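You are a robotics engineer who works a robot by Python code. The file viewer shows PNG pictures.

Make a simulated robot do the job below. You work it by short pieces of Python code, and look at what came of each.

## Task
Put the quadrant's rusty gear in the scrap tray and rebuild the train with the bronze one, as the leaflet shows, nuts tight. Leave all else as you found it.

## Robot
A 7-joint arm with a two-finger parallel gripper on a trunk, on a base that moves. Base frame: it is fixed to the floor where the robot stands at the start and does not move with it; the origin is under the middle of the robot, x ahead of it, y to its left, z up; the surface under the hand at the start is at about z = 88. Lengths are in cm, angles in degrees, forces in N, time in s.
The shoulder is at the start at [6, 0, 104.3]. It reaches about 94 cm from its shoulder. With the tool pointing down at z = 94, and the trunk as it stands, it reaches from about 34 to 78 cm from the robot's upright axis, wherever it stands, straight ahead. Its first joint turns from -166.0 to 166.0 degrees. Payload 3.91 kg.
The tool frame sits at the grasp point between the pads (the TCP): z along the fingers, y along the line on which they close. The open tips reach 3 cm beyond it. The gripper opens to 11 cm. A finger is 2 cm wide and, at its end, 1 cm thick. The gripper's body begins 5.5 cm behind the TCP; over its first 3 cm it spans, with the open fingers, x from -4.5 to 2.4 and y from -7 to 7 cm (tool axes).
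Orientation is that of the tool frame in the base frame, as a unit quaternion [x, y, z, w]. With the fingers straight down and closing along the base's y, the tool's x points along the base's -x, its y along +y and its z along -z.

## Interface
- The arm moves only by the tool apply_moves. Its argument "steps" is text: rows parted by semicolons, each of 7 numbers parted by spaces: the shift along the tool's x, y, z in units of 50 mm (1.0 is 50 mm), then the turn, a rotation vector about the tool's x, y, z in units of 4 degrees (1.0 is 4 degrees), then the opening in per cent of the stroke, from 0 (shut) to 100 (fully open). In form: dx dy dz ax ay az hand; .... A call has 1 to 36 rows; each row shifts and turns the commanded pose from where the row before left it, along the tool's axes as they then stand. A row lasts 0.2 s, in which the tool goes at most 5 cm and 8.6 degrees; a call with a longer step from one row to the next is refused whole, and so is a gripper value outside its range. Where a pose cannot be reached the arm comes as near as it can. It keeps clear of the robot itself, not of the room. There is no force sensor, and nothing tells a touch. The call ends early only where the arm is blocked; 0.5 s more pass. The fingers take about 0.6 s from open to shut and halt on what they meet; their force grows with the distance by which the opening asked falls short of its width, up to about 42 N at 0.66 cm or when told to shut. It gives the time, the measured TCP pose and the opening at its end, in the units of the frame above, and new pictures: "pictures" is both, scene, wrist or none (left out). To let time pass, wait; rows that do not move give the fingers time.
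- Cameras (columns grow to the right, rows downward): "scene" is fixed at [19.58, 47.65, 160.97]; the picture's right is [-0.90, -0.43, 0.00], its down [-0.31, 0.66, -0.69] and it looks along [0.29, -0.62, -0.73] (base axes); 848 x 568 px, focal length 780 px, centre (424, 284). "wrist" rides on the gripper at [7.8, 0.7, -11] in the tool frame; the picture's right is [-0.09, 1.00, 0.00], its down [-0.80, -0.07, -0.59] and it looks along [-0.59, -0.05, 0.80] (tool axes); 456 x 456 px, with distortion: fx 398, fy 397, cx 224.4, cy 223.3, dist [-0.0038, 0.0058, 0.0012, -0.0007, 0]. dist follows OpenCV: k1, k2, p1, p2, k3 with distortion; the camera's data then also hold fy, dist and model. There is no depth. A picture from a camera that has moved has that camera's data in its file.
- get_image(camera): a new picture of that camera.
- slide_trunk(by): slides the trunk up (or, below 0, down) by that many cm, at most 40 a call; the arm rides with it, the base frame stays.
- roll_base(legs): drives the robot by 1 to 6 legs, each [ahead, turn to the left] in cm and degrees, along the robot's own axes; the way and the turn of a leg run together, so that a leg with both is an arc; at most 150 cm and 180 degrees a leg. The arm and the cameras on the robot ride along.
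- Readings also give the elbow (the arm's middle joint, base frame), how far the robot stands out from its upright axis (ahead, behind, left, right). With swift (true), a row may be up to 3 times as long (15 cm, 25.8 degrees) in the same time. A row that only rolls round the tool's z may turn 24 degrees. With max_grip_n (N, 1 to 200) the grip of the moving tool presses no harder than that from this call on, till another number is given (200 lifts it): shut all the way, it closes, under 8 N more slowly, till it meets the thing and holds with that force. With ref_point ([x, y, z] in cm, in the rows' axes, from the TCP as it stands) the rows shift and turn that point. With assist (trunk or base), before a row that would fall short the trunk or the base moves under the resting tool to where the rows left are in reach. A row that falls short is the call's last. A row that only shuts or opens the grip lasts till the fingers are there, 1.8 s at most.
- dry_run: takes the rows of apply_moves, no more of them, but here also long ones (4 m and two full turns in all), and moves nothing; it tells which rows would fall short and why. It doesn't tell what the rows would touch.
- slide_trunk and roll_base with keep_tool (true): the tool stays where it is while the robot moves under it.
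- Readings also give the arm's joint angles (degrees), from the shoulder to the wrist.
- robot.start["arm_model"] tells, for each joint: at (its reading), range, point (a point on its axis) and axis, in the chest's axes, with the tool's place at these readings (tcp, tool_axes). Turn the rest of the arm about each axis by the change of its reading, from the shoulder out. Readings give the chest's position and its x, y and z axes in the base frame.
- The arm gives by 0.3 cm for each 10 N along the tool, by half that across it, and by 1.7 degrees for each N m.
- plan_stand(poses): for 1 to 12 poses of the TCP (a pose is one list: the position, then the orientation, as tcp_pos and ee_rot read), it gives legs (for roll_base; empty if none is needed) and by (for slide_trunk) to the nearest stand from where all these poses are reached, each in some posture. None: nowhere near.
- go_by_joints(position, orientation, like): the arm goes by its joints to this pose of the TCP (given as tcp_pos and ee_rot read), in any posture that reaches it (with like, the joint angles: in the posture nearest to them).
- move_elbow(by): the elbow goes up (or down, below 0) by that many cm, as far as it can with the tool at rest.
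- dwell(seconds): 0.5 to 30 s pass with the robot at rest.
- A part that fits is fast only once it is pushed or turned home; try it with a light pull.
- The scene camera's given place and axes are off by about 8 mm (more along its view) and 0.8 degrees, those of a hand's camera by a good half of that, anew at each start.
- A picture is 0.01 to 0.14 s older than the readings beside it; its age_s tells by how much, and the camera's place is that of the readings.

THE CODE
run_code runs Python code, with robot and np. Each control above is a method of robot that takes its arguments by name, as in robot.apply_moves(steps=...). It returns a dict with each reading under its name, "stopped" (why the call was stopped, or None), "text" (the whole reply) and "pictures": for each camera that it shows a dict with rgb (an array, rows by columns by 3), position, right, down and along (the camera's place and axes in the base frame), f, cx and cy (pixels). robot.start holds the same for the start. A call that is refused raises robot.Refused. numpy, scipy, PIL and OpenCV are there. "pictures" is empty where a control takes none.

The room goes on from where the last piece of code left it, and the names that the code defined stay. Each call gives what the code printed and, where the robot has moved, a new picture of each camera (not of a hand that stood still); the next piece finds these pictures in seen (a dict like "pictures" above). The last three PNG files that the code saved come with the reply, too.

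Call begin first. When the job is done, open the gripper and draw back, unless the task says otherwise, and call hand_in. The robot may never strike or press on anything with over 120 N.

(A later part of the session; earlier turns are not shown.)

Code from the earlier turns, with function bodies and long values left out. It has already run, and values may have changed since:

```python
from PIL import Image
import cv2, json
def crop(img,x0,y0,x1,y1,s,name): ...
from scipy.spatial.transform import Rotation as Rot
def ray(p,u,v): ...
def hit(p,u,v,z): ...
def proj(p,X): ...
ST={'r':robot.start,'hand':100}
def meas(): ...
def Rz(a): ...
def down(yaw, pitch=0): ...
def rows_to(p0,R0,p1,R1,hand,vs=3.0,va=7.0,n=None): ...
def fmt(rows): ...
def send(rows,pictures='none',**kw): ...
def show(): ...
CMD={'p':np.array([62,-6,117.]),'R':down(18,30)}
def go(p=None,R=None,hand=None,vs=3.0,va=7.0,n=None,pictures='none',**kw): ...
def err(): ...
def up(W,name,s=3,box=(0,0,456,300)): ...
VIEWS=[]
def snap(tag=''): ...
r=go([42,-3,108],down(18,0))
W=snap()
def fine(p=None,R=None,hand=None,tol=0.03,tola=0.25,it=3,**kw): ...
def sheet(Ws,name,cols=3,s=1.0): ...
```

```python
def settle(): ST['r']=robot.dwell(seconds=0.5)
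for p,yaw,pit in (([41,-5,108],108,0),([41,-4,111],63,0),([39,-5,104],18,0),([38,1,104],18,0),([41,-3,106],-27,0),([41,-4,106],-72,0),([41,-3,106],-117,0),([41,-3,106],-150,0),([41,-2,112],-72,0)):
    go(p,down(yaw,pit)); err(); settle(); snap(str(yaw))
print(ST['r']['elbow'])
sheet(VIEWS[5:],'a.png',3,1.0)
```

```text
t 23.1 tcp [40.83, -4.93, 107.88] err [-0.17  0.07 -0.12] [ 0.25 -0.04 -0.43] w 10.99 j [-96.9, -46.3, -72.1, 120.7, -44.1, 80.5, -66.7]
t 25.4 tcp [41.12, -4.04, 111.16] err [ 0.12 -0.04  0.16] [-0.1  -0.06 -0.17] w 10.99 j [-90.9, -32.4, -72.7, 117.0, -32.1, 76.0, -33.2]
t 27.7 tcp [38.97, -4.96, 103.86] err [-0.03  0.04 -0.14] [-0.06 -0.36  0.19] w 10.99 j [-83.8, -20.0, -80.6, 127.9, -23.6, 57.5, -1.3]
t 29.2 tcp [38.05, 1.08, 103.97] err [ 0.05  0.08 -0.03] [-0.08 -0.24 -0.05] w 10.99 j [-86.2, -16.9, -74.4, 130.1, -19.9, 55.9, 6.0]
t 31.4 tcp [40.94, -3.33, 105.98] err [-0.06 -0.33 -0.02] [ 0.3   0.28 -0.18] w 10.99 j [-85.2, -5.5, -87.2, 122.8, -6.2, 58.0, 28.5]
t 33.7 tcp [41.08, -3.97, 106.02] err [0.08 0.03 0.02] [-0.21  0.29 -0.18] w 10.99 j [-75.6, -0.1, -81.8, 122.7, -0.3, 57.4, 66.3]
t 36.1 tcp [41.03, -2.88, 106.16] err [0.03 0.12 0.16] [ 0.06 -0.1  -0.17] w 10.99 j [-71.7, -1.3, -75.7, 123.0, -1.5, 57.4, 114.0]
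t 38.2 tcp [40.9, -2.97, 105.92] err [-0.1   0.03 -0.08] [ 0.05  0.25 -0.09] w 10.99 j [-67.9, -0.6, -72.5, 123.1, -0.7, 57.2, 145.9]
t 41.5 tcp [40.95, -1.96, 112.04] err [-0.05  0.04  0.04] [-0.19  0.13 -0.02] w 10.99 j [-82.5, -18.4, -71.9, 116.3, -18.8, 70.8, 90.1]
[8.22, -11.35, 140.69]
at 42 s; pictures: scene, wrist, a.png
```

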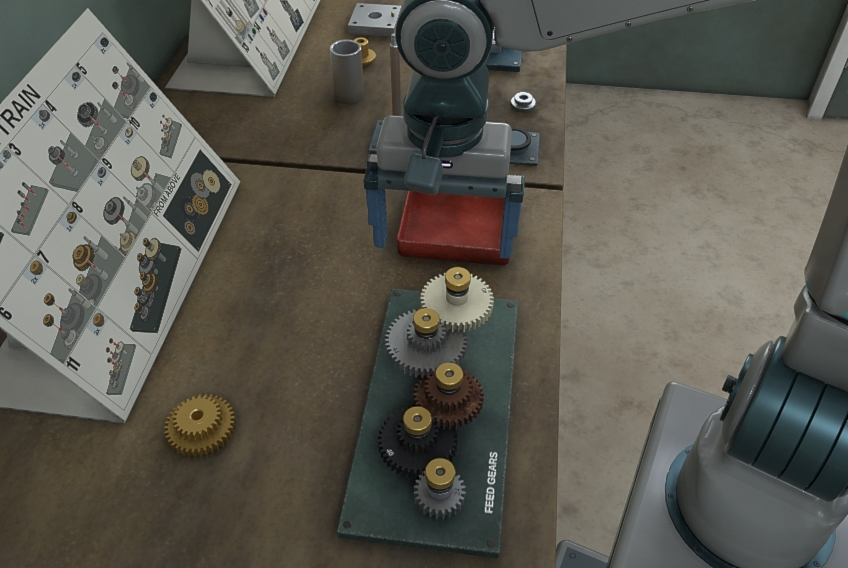

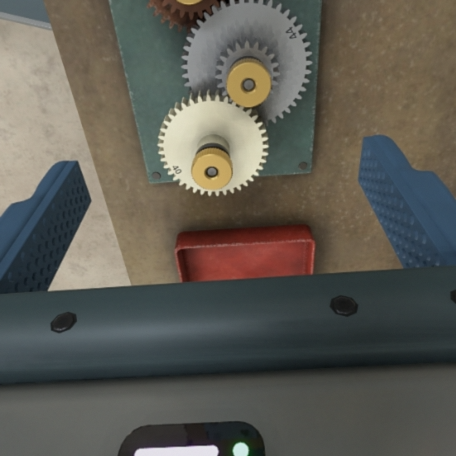

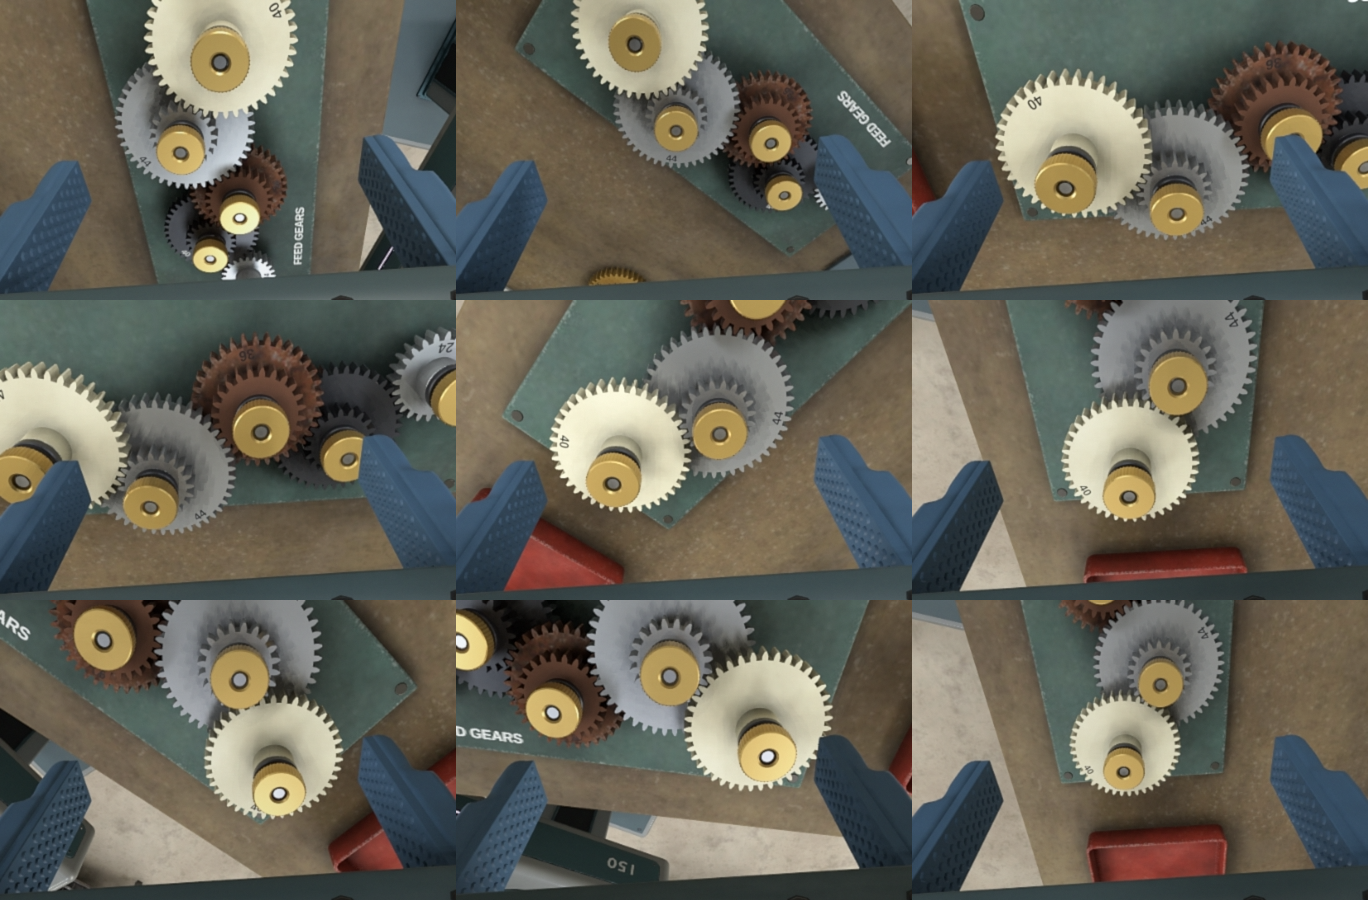

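```python
from scipy.optimize import least_squares
from scipy.ndimage import map_coordinates, gaussian_filter
def tri(obs):
    A=np.zeros((3,3));b=np.zeros(3)
    for W,u,v in obs:
        o,d=ray(W,u,v);M=np.eye(3)-np.outer(d,d);A+=M;b+=M@o
    return np.linalg.solve(A,b)
hand_obs={0:dict(n5=(129.5,94),n4=(237,128.5),n3=(343.5,55),n2=(416,89),s4=(108,155)),
1:dict(n5=(134,87.3),n4=(241.5,122),n3=(350,49),n2=(423,83),s4=(111,150.5)),
2:dict(n5=(152,53),n4=(206.5,155),n3=(320,169),n2=(334,225.5),s4=(37,52)),
3:dict(n5=(233,24),n4=(185,135),n3=(250,210),n2=(216,256)),
4:dict(n5=(304,69),n4=(182,106),n3=(166,202),n2=(96,215),s3=(411,24)),
5:dict(n5=(220,62),n4=(180,153),n3=(239.5,217.5),n2=(210,259)),
6:dict(n5=(179,45),n4=(220,130),n3=(315,143),n2=(328,195),s4=(73,48)),
7:dict(n5=(154,188),n4=(265,213),s3=(65,12),s4=(119,212)),
8:dict(n4=(150,207),n3=(261,132),n2=(347,159),n5=(21,181)),
9:dict(n5=(156,184),n4=(264,134),s3=(61,115),s4=(212,219)),
10:dict(n5=(216.5,196),n4=(266,86),s3=(150,192),s4=(324,182)),
11:dict(n5=(279,193),n4=(239.5,80),n3=(103,40),s4=(401,88)),
12:dict(n5=(311,157),n4=(213,76),n3=(97,112),n2=(6,40)),
13:dict(n5=(211.5,171.5),n4=(248,85),s3=(156,176),s4=(303,164))}
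def edge_center(W,u,v,r,sign,rng=0.45,it=4):
    g=W['rgb'].astype(float); g=g[...,2] if sign<0 else g[...,1]
    for k in range(it):
        th=np.linspace(0,2*np.pi,48,endpoint=False); rs=np.linspace(r*(1-rng),r*(1+rng),41)
        P=map_coordinates(g,[v+np.outer(np.sin(th),rs),u+np.outer(np.cos(th),rs)],order=3,mode='nearest')
        D=np.gradient(P,axis=1)*sign; j=D.argmax(1); w=D.max(1)
        pts=np.stack([u+np.cos(th)*rs[j],v+np.sin(th)*rs[j]],1)
        def f(x):
            d=pts-x[:2]; a=np.arctan2(d[:,1],d[:,0]); return np.hypot(*d.T)-(x[2]+x[3]*np.cos(2*a)+x[4]*np.sin(2*a))
        s=least_squares(f,[u,v,r,0,0],loss='soft_l1',f_scale=0.2); u,v=s.x[:2]
    return u,v,s.x[2],np.median(np.abs(s.fun))
P0={k:tri([(VIEWS[i],*o[k]) for i,o in hand_obs.items() if k in o]) for k in ('n2','n3','n4','n5','s3','s4')}
print(P0)
OBS=[];tiles=[]
for i,o in hand_obs.items():
    for k,(u,v) in o.items():
        W=VIEWS[i]; d=(P0[k]-W['position'])@W['along']
        r=398/d*(0.29 if k[0]=='n' else 0.36)
        u2,v2,r2,e=edge_center(W,u,v,r,-1 if k[0]=='n' else 1)
        OBS.append((i,k,u2,v2)); 
        M=np.array([[4,0,56-4*u2],[0,4,56-4*v2]]);t=cv2.warpAffine(W['rgb'],M,(112,112),flags=cv2.INTER_CUBIC)
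        cv2.circle(t,(56,56),int(round(r2*4)),(255,0,0),1);cv2.putText(t,f'{i}{k}',(2,12),0,0.45,(0,0,255),1);tiles.append(t)
while len(tiles)%11: tiles.append(np.zeros_like(tiles[0]))
Image.fromarray(np.vstack([np.hstack(tiles[i:i+11]) for i in range(0,len(tiles),11)])).save('a.png')
```

```text
{'n2': array([38.97,  8.59, 94.58]), 'n3': array([37.89,  3.07, 96.01]), 'n4': array([42.71, -1.79, 97.45]), 'n5': array([41.57, -7.71, 98.87]), 's3': array([ 37.17, -14.94,  88.78]), 's4': array([ 50.95, -10.73,  88.72])}
at 42 s; pictures: a.png
```

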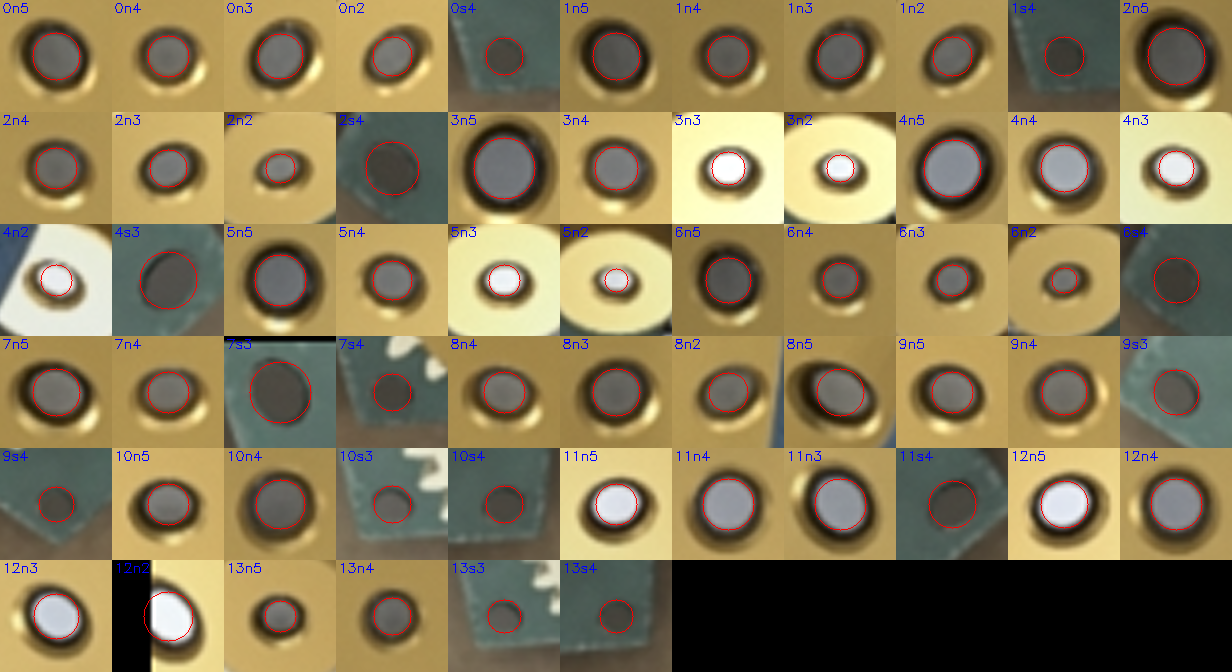

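```python
def camR(W): return Rot.from_matrix(np.stack([W['right'],W['down'],W['along']],1))
tc=np.array([W['R'].inv().apply(W['position']-W['tcp']) for W in VIEWS]); rc=Rot.concatenate([W['R'].inv()*camR(W) for W in VIEWS])
print(tc.mean(0),tc.std(0)); RC0=rc.mean(); print(np.degrees((RC0.inv()*rc).as_rotvec()).std(0)); TC0=tc.mean(0)
def toolpose(W):
    # tool pose from camera data (finer rounding)
    R=camR(W)*RC0.inv(); return W['tcp'],R
def cam(W,cal,dp=np.zeros(6)):
    p,R=toolpose(W); p=p+dp[:3]; R=Rot.from_rotvec(np.radians(dp[3:]))*R
    M=(R*RC0*Rot.from_rotvec(np.radians(cal[3:6]))).as_matrix()
    c=dict(W); c.update(position=p+R.apply(TC0+cal[:3]),right=M[:,0],down=M[:,1],along=M[:,2])
    if len(cal)>6: c['f']=W['f']*(1+cal[6]); c['fy']=W['fy']*(1+cal[6])
    return c
def bundle(OBS,P0,sp=0.04,sa=0.12,spx=0.25,sf=0.003):
    keys=sorted({o[1] for o in OBS}); vs=sorted({o[0] for o in OBS})
    def un(x): return x[:7],{k:x[7+3*i:10+3*i] for i,k in enumerate(keys)},{v:x[7+3*len(keys)+6*i:13+3*len(keys)+6*i] for i,v in enumerate(vs)}
    def f(x):
        cal,P,D=un(x); C={v:cam(VIEWS[v],cal,D[v]) for v in vs}
        r=[(proj(C[i],P[k])[0]-[u,v])/spx for i,k,u,v in OBS]
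        return np.concatenate(r+[D[v]/[sp,sp,sp,sa,sa,sa] for v in vs]+[cal/[.4,.4,.4,.5,.5,.5,sf]])
    x0=np.concatenate([np.zeros(7)]+[P0[k] for k in keys]+[np.zeros(6*len(vs))])
    s=least_squares(f,x0,loss='soft_l1',f_scale=2)
    cov=np.linalg.inv(s.jac.T@s.jac); sd=un(np.sqrt(np.diag(cov)))
    cal,P,D=un(s.x)
    print('px rms',np.sqrt(np.mean(s.fun[:2*len(OBS)]**2))*spx)
    with np.printoptions(precision=3):
        print('cal',cal,'sd',sd[0])
        for k in keys: print(k,P[k],sd[1][k])
    return cal,P,D
OBS=[o for o in OBS if (o[0],o[1]) not in ((12,'n2'),(8,'n5'),(4,'n2'))]
CAL,PTS,DV=bundle(OBS,P0)
for v in DV: print(v,VIEWS[v]['tag'],DV[v])
for a,b in (('n2','n3'),('n3','n4'),('n4','n5')): print(np.linalg.norm((PTS[a]-PTS[b])[:2]),(PTS[b]-PTS[a])[2])
```

```text
[  7.85   0.69 -11.  ] [0.09 0.06 0.07]
[0.08 0.09 0.09]
px rms 0.07587344788419742
cal [-0.007  0.274 -0.007 -0.269 -0.398  0.246 -0.001] sd [0.063 0.053 0.398 0.11  0.209 0.276 0.003]
n2 [39.046  8.569 94.859] [0.072 0.07  0.421]
n3 [37.959  3.088 96.221] [0.042 0.039 0.415]
n4 [42.755 -1.745 97.599] [0.019 0.02  0.413]
n5 [41.584 -7.641 98.991] [0.031 0.028 0.411]
s3 [ 37.189 -14.713  89.154] [0.075 0.076 0.434]
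s4 [ 50.811 -10.619  89.133] [0.076 0.078 0.432]
0  [ 0.02 -0.06  0.02 -0.01 -0.02 -0.09]
1 a [-0.01  0.03  0.01 -0.03  0.01  0.06]
2 63 [ 0.07  0.01 -0.01  0.03 -0.04  0.  ]
3 108 [ 0.01 -0.04 -0.02 -0.04 -0.02 -0.05]
4 153 [-0.03 -0.   -0.09  0.03 -0.02  0.04]
5 108 [ 0.04 -0.05  0.01  0.02 -0.04 -0.06]
6 63 [-0.03  0.06 -0.04  0.02  0.09  0.03]
7 18 [ 0.01 -0.02  0.04  0.01  0.01 -0.01]
8 18 [-0.02  0.   -0.    0.    0.02  0.01]
9 -27 [ 0.05  0.06  0.03  0.   -0.01 -0.03]
10 -72 [-0.03  0.05 -0.01  0.01  0.02  0.02]
11 -117 [-0.08 -0.02 -0.01 -0.02  0.04  0.  ]
12 -150 [-0.   -0.03  0.03  0.    0.03  0.04]
13 -72 [ 0.01  0.01  0.02  0.   -0.08  0.01]
5.5873020788916365 1.36283625280673
6.808695412354196 1.377362489300026
6.011309683268641 1.3917741103743992
at 42 s; pictures: none, as the robot has not moved
```

```python
def toolpose(W):
    R=camR(W)*RC0.inv(); return W['position']-R.apply(TC0),R
CAL,PTS,DV=bundle(OBS,P0)
for v in DV: print(v,VIEWS[v]['tag'],DV[v], toolpose(VIEWS[v])[0]-VIEWS[v]['tcp'])
g=robot.get_image(camera='wrist'); print(g['text'], g.keys()); show()
```

```text
px rms 0.06079558512559632
cal [ 0.012  0.17   0.068 -0.139  0.033 -0.323  0.   ] sd [0.063 0.052 0.4   0.11  0.205 0.273 0.003]
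n2 [38.85   8.584 94.604] [0.071 0.073 0.423]
n3 [37.825  3.047 96.013] [0.041 0.041 0.417]
n4 [42.696 -1.739 97.416] [0.019 0.02  0.415]
n5 [41.594 -7.666 98.829] [0.03  0.028 0.413]
s3 [ 37.248 -14.853  88.878] [0.075 0.077 0.437]
s4 [ 50.902 -10.547  88.865] [0.076 0.077 0.434]
0  [ 0.03  0.04  0.    0.04 -0.04 -0.06] [-0.04 -0.11  0.01]
1 a [ 0.02  0.03  0.05 -0.02 -0.04  0.08] [-0.06 -0.01 -0.07]
2 63 [-0.01 -0.02  0.05  0.03 -0.01  0.02] [ 0.04  0.04 -0.11]
3 108 [ 0.03 -0.09 -0.01 -0.04 -0.04 -0.06] [-0.08  0.06 -0.04]
4 153 [-0.01  0.02  0.   -0.01  0.    0.03] [-0.1  -0.02 -0.14]
5 108 [ 0.01 -0.01 -0.01 -0.02 -0.03 -0.08] [ 0.   -0.06  0.04]
6 63 [ 0.02 -0.01 -0.05 -0.02  0.03  0.03] [-0.1  0.1  0. ]
7 18 [ 0.02  0.04 -0.03  0.09  0.03 -0.  ] [-0.06 -0.12  0.13]
8 18 [ 0.01  0.03 -0.01 -0.01 -0.01  0.06] [-0.16 -0.07  0.01]
9 -27 [-0.12  0.   -0.   -0.02  0.07 -0.04] [0.14 0.05 0.06]
10 -72 [-0.01 -0.01 -0.02 -0.01  0.05  0.02] [-0.05  0.05  0.07]
11 -117 [-0.02  0.03 -0.01  0.04  0.   -0.03] [-0.12 -0.11 -0.03]
12 -150 [-0.   -0.08  0.03 -0.06  0.02  0.03] [-0.06  0.03 -0.02]
13 -72 [-0.02 -0.02  0.01 -0.03 -0.02  0.01] [-0.01  0.02  0.1 ]
taken dict_keys(['stopped', 'text', 'taken', 'pictures'])
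t 42.0 tcp [41.1, -2.01, 111.93] rot [0.589, 0.808, 0.0, 0.001] w 10.99 j [-82.5, -18.5, -71.9, 116.3, -18.8, 70.6, 90.1]
at 42 s; pictures: none, as the robot has not moved
```

```python
def toolpose(W):
    Rc=camR(W)*RC0.inv(); R=Rot.concatenate([Rc,W['R']]).mean([2,1])
    return 0.5*(W['position']-Rc.apply(TC0)+W['tcp']),R
pp,RR=toolpose(VIEWS[-1]); CMD['p'],CMD['R']=pp.copy(),RR
LOG=[]
def mv(p=None,R=None,hand=None,vs=3.0,va=7.0,n=None,pictures='none',**kw):
    p=CMD['p'] if p is None else np.array(p,float); R=CMD['R'] if R is None else R
    hand=ST['hand'] if hand is None else hand
    r=send(rows_to(CMD['p'],CMD['R'],p,R,hand,vs,va,n),pictures,**kw)
    CMD['p'],CMD['R']=p.copy(),R
    pm,Rm=meas()
    ST['err']=(pm-p,np.degrees((Rm*R.inv()).as_rotvec())); LOG.append((p.copy(),R,ST['err']))
    if r['stopped']: raise RuntimeError('stopped: '+str(r['stopped']))
    return r
def dry(p,R): return robot.dry_run(steps=fmt(rows_to(CMD['p'],CMD['R'],p,R,ST['hand'])))['text']
n0=len(VIEWS)
for p,yaw,pit in (([42,2,106],-90,20),([44,3,104],-120,35),([47,-3,104],-150,35),([44,-3,108],-90,0),([42,-8,106],18,-15)):
    t=dry(p,down(yaw,pit)); print(t)
    if not t.startswith('every'): continue
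    mv(p,down(yaw,pit)); err(); settle(); snap(f'{yaw},{pit}')
sheet(VIEWS[n0:],'a.png',2,1.5)
```

```text
every row is in reach
t 43.5 tcp [41.9, 2.17, 106.06] err [-0.1   0.17  0.06] [-0.03  0.01  0.08] w 10.99 j [-82.8, 10.7, -74.7, 121.0, -11.0, 59.5, 103.8]
every row is in reach
t 45.5 tcp [43.89, 3.19, 104.11] err [-0.11  0.19  0.11] [ 0.12 -0.11  0.02] w 10.99 j [-68.0, 35.5, -69.0, 108.9, 2.6, 74.9, 116.9]
every row is in reach
t 47.4 tcp [46.72, -2.97, 104.08] err [-0.28  0.03  0.08] [ 0.   -0.19 -0.09] w 10.99 j [-48.4, 44.0, -68.4, 97.7, 13.6, 88.3, 124.9]
every row is in reach
t 50.3 tcp [43.83, -3.01, 108.13] err [-0.17 -0.01  0.13] [-0.08  0.08  0.49] w 10.99 j [-56.2, 5.7, -64.0, 115.8, 5.7, 61.7, 79.2]
every row is in reach
t 54.3 tcp [41.97, -8.01, 106.12] err [-0.03 -0.01  0.12] [-0.09 -0.23  0.47] w 10.99 j [-33.3, 12.7, -47.7, 113.0, 1.2, 70.8, -33.6]
at 55 s; pictures: scene, wrist, a.png
```

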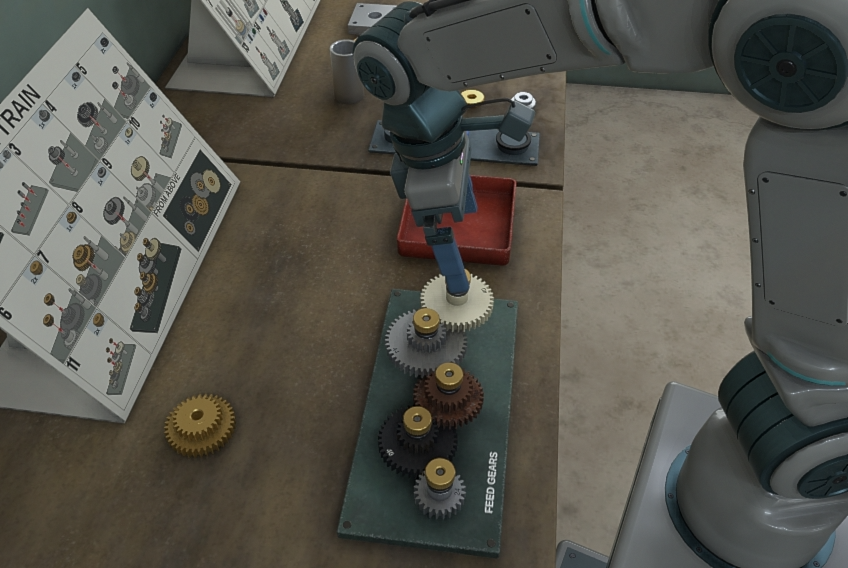

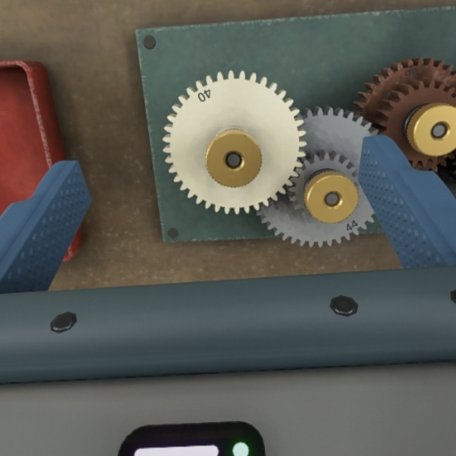

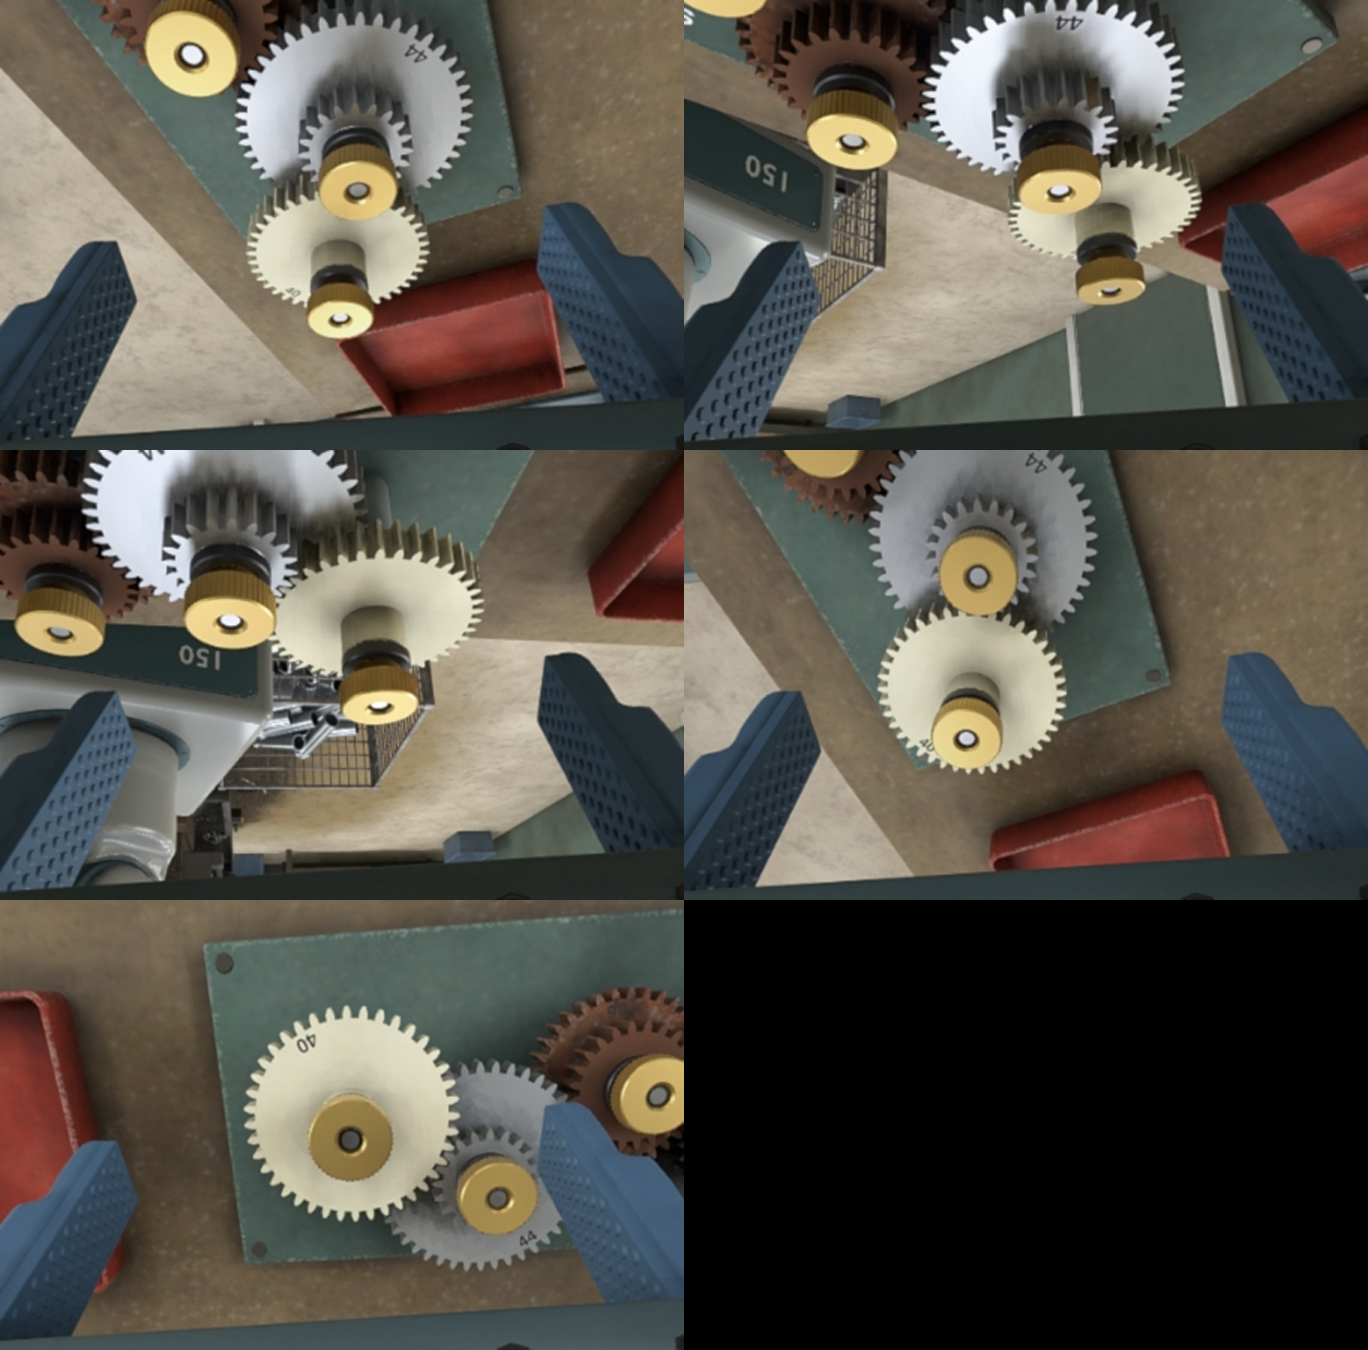

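```python
def addobs(i,keys):
    W=VIEWS[i]; C=cam(W,CAL); out=[]
    for k in keys:
        u,v=proj(C,PTS[k])[0]; d=(PTS[k]-C['position'])@C['along']
        r=398/d*(0.27 if k[0]=='n' else 0.34)
        u2,v2,r2,e=edge_center(W,u,v,r,-1 if (k[0]=='n' or (i in (14,15))) else 1,rng=0.55)
        print(i,k,np.array([u,v]),np.array([u2-u,v2-v]),round(e,2)); out.append((i,k,u2,v2))
    return out
NEW=addobs(14,['n3','n4','n5','s4'])+addobs(15,['n3','n4','s4'])+addobs(16,['n4'])+addobs(17,['n4','n5'])+addobs(18,['n3','n4','n5','s3','s4'])
CAL,PTS,DV=bundle(OBS+NEW,P0,sp=0.04,sa=0.08)
for v in DV: print(v,VIEWS[v]['tag'],DV[v])
def circ(c,r,n=72,R=None):
    t=np.linspace(0,2*np.pi,n); q=np.stack([r*np.cos(t),r*np.sin(t),0*t],1)
    return np.array(c)+(q if R is None else R.apply(q))
def overlay(C,curves,center,half=50,s=8,flip=True,pts=()):
    u,v=proj(C,center)[0] if len(center)==3 else center
    M=np.array([[s,0,s*(half-u)],[0,s,s*(half-v)]],float)
    t=cv2.warpAffine(C['rgb'],M,(int(2*half*s),int(2*half*s)),flags=cv2.INTER_CUBIC)
    cols=[(255,0,0),(0,255,0),(0,120,255),(255,0,255),(0,255,255),(255,128,0)]
    for j,c in enumerate(curves):
        q=proj(C,c)@M[:,:2].T+M[:,2]
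        for a in q: cv2.circle(t,(int(round(a[0])),int(round(a[1]))),1,cols[j%6],-1)
    return np.ascontiguousarray(t[::-1,::-1]) if flip else t
def at(k,dz): return PTS[k]+[0,0,dz]
C=cam(VIEWS[16],CAL,DV[16])
a=overlay(C,[circ(at('n5',0.1),1.4),circ(at('n5',-0.9),1.4),circ(at('n5',-1.4),1.2),circ(at('n5',-1.9),1.2),circ(at('n5',-3.1),1.2),circ(at('n5',-3.1),4.2)],at('n5',-1.5),half=56,s=6)
b=overlay(C,[circ(at('n4',0.1),1.4),circ(at('n4',-0.9),1.4),circ(at('n4',-1.4),1.2),circ(at('n4',-1.9),1.2),circ(at('n4',-1.9),2.2),circ(at('n4',-3.1),4.6)],at('n4',-1.5),half=56,s=6)
a2=overlay(C,[],at('n5',-1.5),half=56,s=6);b2=overlay(C,[],at('n4',-1.5),half=56,s=6)
Image.fromarray(np.vstack([np.hstack([a,b]),np.hstack([a2,b2])])).save('a.png')
```

```text
14 n3 [126.79  34.93] [0.88 1.02] 0.05
14 n4 [237.82 125.49] [0.41 0.88] 0.09
14 n5 [226.13 211.12] [0.3  0.13] 0.12
14 s4 [336.99 126.33] [-0.48  3.12] 0.3
15 n3 [111.19  89.2 ] [0.75 4.17] 0.19
15 n4 [250.08 123.06] [-0.07  3.23] 0.15
15 s4 [419.97  25.22] [ 1.91 -0.16] 0.67
16 n4 [153.65 106.81] [0.79 0.94] 0.57
17 n4 [197.    84.17] [-1.22 -0.34] 0.05
17 n5 [189.07 192.38] [-1.01 -0.55] 0.04
18 n3 [437.66 133.46] [ 0.62 -3.21] 0.08
18 n4 [331.33 201.84] [ 0.17 -3.15] 0.07
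18 n5 [232.93 163.26] [ 0.28 -3.66] 0.07
18 s3 [148.16  44.55] [ 0.79 -2.87] 0.15
18 s4 [171.86 235.06] [ 0.46 -2.61] 0.11
px rms 0.21454713747652643
cal [-0.018  0.217 -0.053 -0.232 -0.13  -0.157 -0.003] sd [0.047 0.033 0.112 0.074 0.116 0.145 0.003]
n2 [38.912  8.576 94.859] [0.041 0.055 0.081]
n3 [37.87   3.066 96.237] [0.026 0.03  0.071]
n4 [42.715 -1.735 97.627] [0.014 0.015 0.071]
n5 [41.594 -7.651 99.02 ] [0.019 0.02  0.073]
s3 [ 37.229 -14.797  89.129] [0.043 0.054 0.096]
s4 [ 50.909 -10.586  89.05 ] [0.051 0.047 0.089]
0  [ 0.02 -0.01  0.01  0.01 -0.02 -0.03]
1 a [ 0.    0.03  0.02 -0.01 -0.01  0.06]
2 63 [ 0.02 -0.    0.03  0.01 -0.01 -0.01]
3 108 [ 0.02 -0.07 -0.03 -0.04 -0.02 -0.03]
4 153 [-0.01  0.01 -0.05  0.02  0.    0.03]
5 108 [ 0.03 -0.03 -0.   -0.01 -0.02 -0.01]
6 63 [-0.02  0.02 -0.04 -0.01  0.04  0.01]
7 18 [ 0.01  0.   -0.    0.04  0.04 -0.06]
8 18 [-0.02  0.01 -0.01  0.01  0.01 -0.01]
9 -27 [-0.04  0.03 -0.    0.03  0.02 -0.  ]
10 -72 [-0.03  0.02 -0.02  0.01  0.02  0.01]
11 -117 [-0.07  0.01 -0.01  0.01 -0.    0.01]
12 -150 [-0.   -0.05  0.02 -0.02  0.01  0.02]
13 -72 [-0.02 -0.01  0.02 -0.02 -0.03  0.02]
14 -90,20 [-0.01 -0.    0.03  0.14  0.01  0.16]
15 -120,35 [ 0.02 -0.03 -0.11 -0.08  0.05 -0.43]
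16 -150,35 [-0.03  0.01  0.04  0.01  0.02 -0.  ]
17 -90,0 [ 0.06 -0.01  0.   -0.01 -0.03  0.01]
18 18,-15 [ 0.09  0.02  0.08 -0.02 -0.07  0.  ]
at 55 s; pictures: a.png
```

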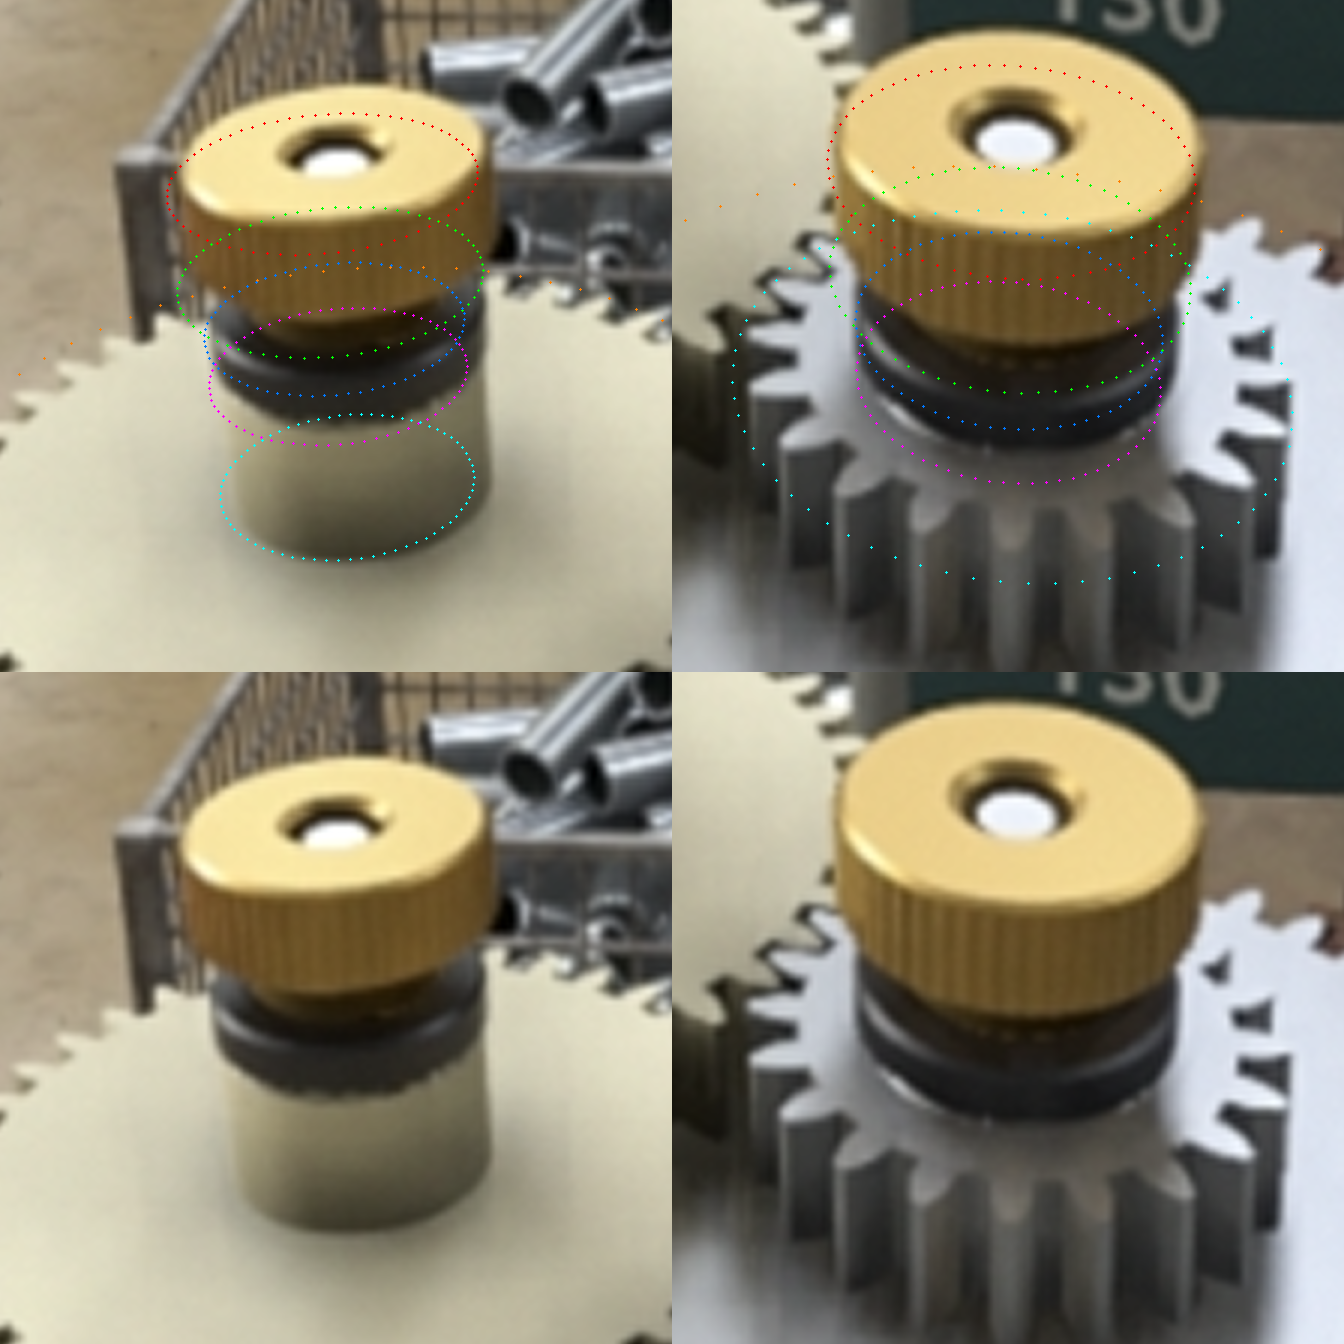

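```python
NEW=addobs(14,['n3','n4','n5'])+addobs(15,['n3','n4'])+addobs(17,['n4','n5'])+addobs(18,['n3','n4','n5','s3','s4'])
for i,k,u,v,r in ((15,'s4',418,30.5,6),(14,'s4',336.7,127.7,4.5),(16,'n4',153.7,113.5,5)):
    u2,v2,r2,e=edge_center(VIEWS[i],u,v,r,-1); print(i,k,u2,v2,r2,e); NEW.append((i,k,u2,v2))
CAL,PTS,DV=bundle(OBS+NEW,P0,sp=0.04,sa=0.08)
for v in range(14,19): print(v,DV[v])
C=cam(VIEWS[16],CAL,DV[16])
def stack(k): return [circ(at(k,0.2),1.4),circ(at(k,-0.8),1.4),circ(at(k,-1.3),1.25),circ(at(k,-1.7),1.25),circ(at(k,-3.1),1.2),circ(at(k,-3.1),4.2 if k=='n5' else 4.6)]
a=overlay(C,stack('n5'),at('n5',-1.5),half=56,s=6);b=overlay(C,stack('n4'),at('n4',-1.5),half=56,s=6)
C=cam(VIEWS[15],CAL,DV[15])
a2=overlay(C,stack('n5'),at('n5',-1.5),half=56,s=6);b2=overlay(C,stack('n3'),at('n3',-1.5),half=56,s=6)
Image.fromarray(np.vstack([np.hstack([a,b]),np.hstack([a2,b2])])).save('a.png')
```

```text
14 n3 [127.33  36.22] [ 0.36 -0.26] 0.06
14 n4 [238.19 126.34] [0.06 0.03] 0.09
14 n5 [226.52 211.38] [-0.09 -0.13] 0.13
15 n3 [111.88  91.27] [0.02 2.11] 0.19
15 n4 [250.36 124.58] [-0.34  1.7 ] 0.15
17 n4 [197.1  83.9] [-1.33 -0.07] 0.07
17 n5 [189.25 191.98] [-1.2  -0.15] 0.05
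18 n3 [438.5  132.48] [-0.23 -2.22] 0.08
18 n4 [331.69 200.9 ] [-0.19 -2.23] 0.08
18 n5 [233.11 162.1 ] [ 0.09 -2.53] 0.07
18 s3 [148.57  43.54] [ 0.38 -1.86] 0.15
18 s4 [171.91 234.24] [ 0.42 -1.78] 0.12
15 s4 418.2464687444369 30.51778317883864 5.133087791945191 0.16949879283719316
14 s4 336.5139149194278 129.4506093135226 4.572343732628686 0.3062962362465669
16 n4 153.11300886013225 113.12027646314083 4.874838260306432 0.12462743808604593
px rms 0.12558166610322768
cal [ 0.055  0.225 -0.253 -0.382 -0.119 -0.152 -0.   ] sd [0.046 0.031 0.109 0.072 0.105 0.124 0.002]
n2 [38.911  8.561 95.106] [0.037 0.055 0.078]
n3 [37.87   3.071 96.452] [0.024 0.03  0.068]
n4 [42.711 -1.728 97.84 ] [0.014 0.014 0.068]
n5 [41.588 -7.64  99.232] [0.017 0.02  0.07 ]
s3 [ 37.247 -14.724  89.484] [0.038 0.053 0.091]
s4 [ 50.789 -10.511  89.522] [0.048 0.043 0.08 ]
14 [-0.01 -0.06  0.03  0.1   0.07  0.11]
15 [ 0.   -0.02  0.    0.01  0.01 -0.01]
16 [ 0.05 -0.03 -0.06 -0.02 -0.03  0.  ]
17 [ 0.05 -0.    0.   -0.   -0.03  0.  ]
18 [ 0.05  0.01  0.08  0.02 -0.01  0.02]
at 55 s; pictures: a.png
```

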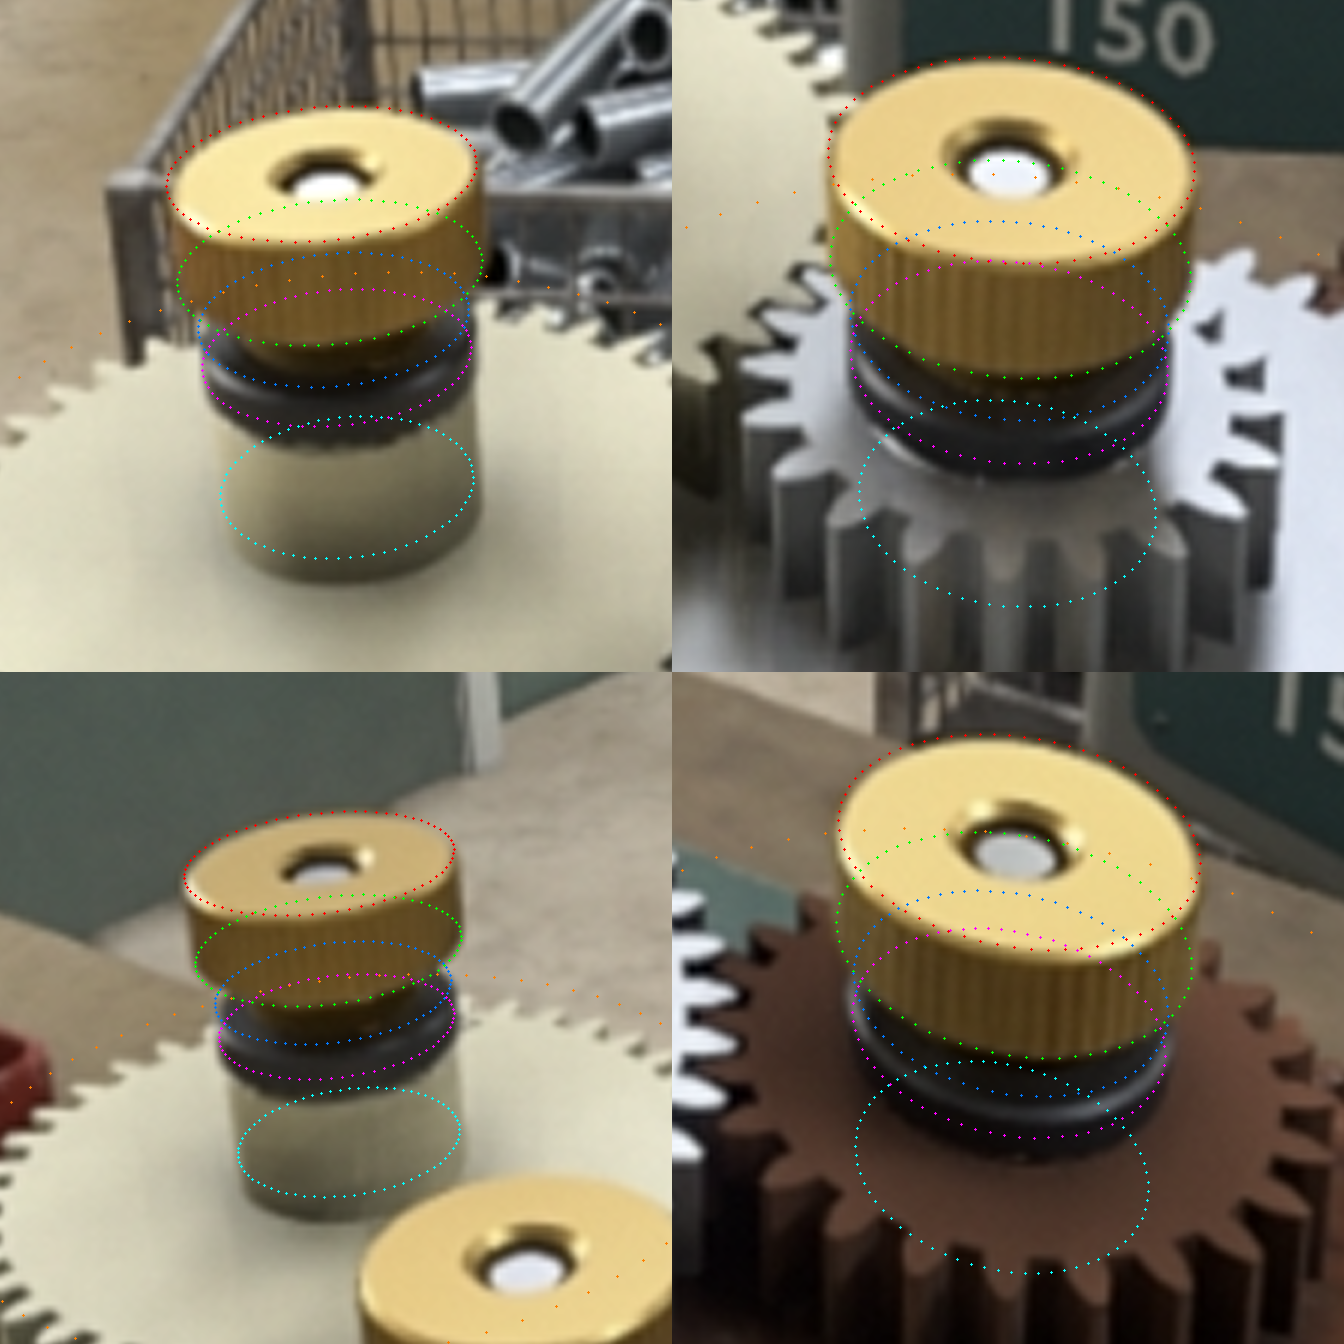

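```python
mv([50,-5,108],down(18,0)); err()
def toolcam(rgb,cal=None):
    cal=CAL if cal is None else cal
    M=(RC0*Rot.from_rotvec(np.radians(cal[3:6]))).as_matrix()
    c={k:VIEWS[0][k] for k in ('f','fy','cx','cy','dist')}; c.update(rgb=rgb,position=TC0+cal[:3],right=M[:,0],down=M[:,1],along=M[:,2]); return c
FV=[]
for h in (100,60,25,0):
    mv(hand=h); settle(); W=snap('fing'); FV.append((ST['r']['gripper_width'],W)); print(ST['r']['gripper_width'])
tiles=[]
for w,W in FV[:3]:
    C=toolcam(W['rgb']); row=[]
    for sgn in (1,-1):
        y=sgn*w/2
        cur=[np.linspace([-1,y,3],[1,y,3],11),np.linspace([1,y,3],[1,y,0],16),np.linspace([-1,y,3],[-1,y,0],16),np.linspace([1,y,3],[1,y+sgn,3],6)]
        row.append(overlay(C,cur,[0,y,2.5],half=40,s=5.6))
    tiles.append(np.vstack(row))
Image.fromarray(np.hstack(tiles)).save('a.png')
up(FV[3][1],'b.png',5,(130,120,330,300))
```

```text
t 56.0 tcp [49.94, -4.56, 107.94] err [-0.06  0.44 -0.06] [-0.36  0.06  0.42] w 10.99 j [-31.1, 15.0, -43.7, 105.2, 11.1, 64.3, -34.9]
10.99
6.6
2.79
0.0
at 60 s; pictures: scene, wrist, a.png, b.png
```

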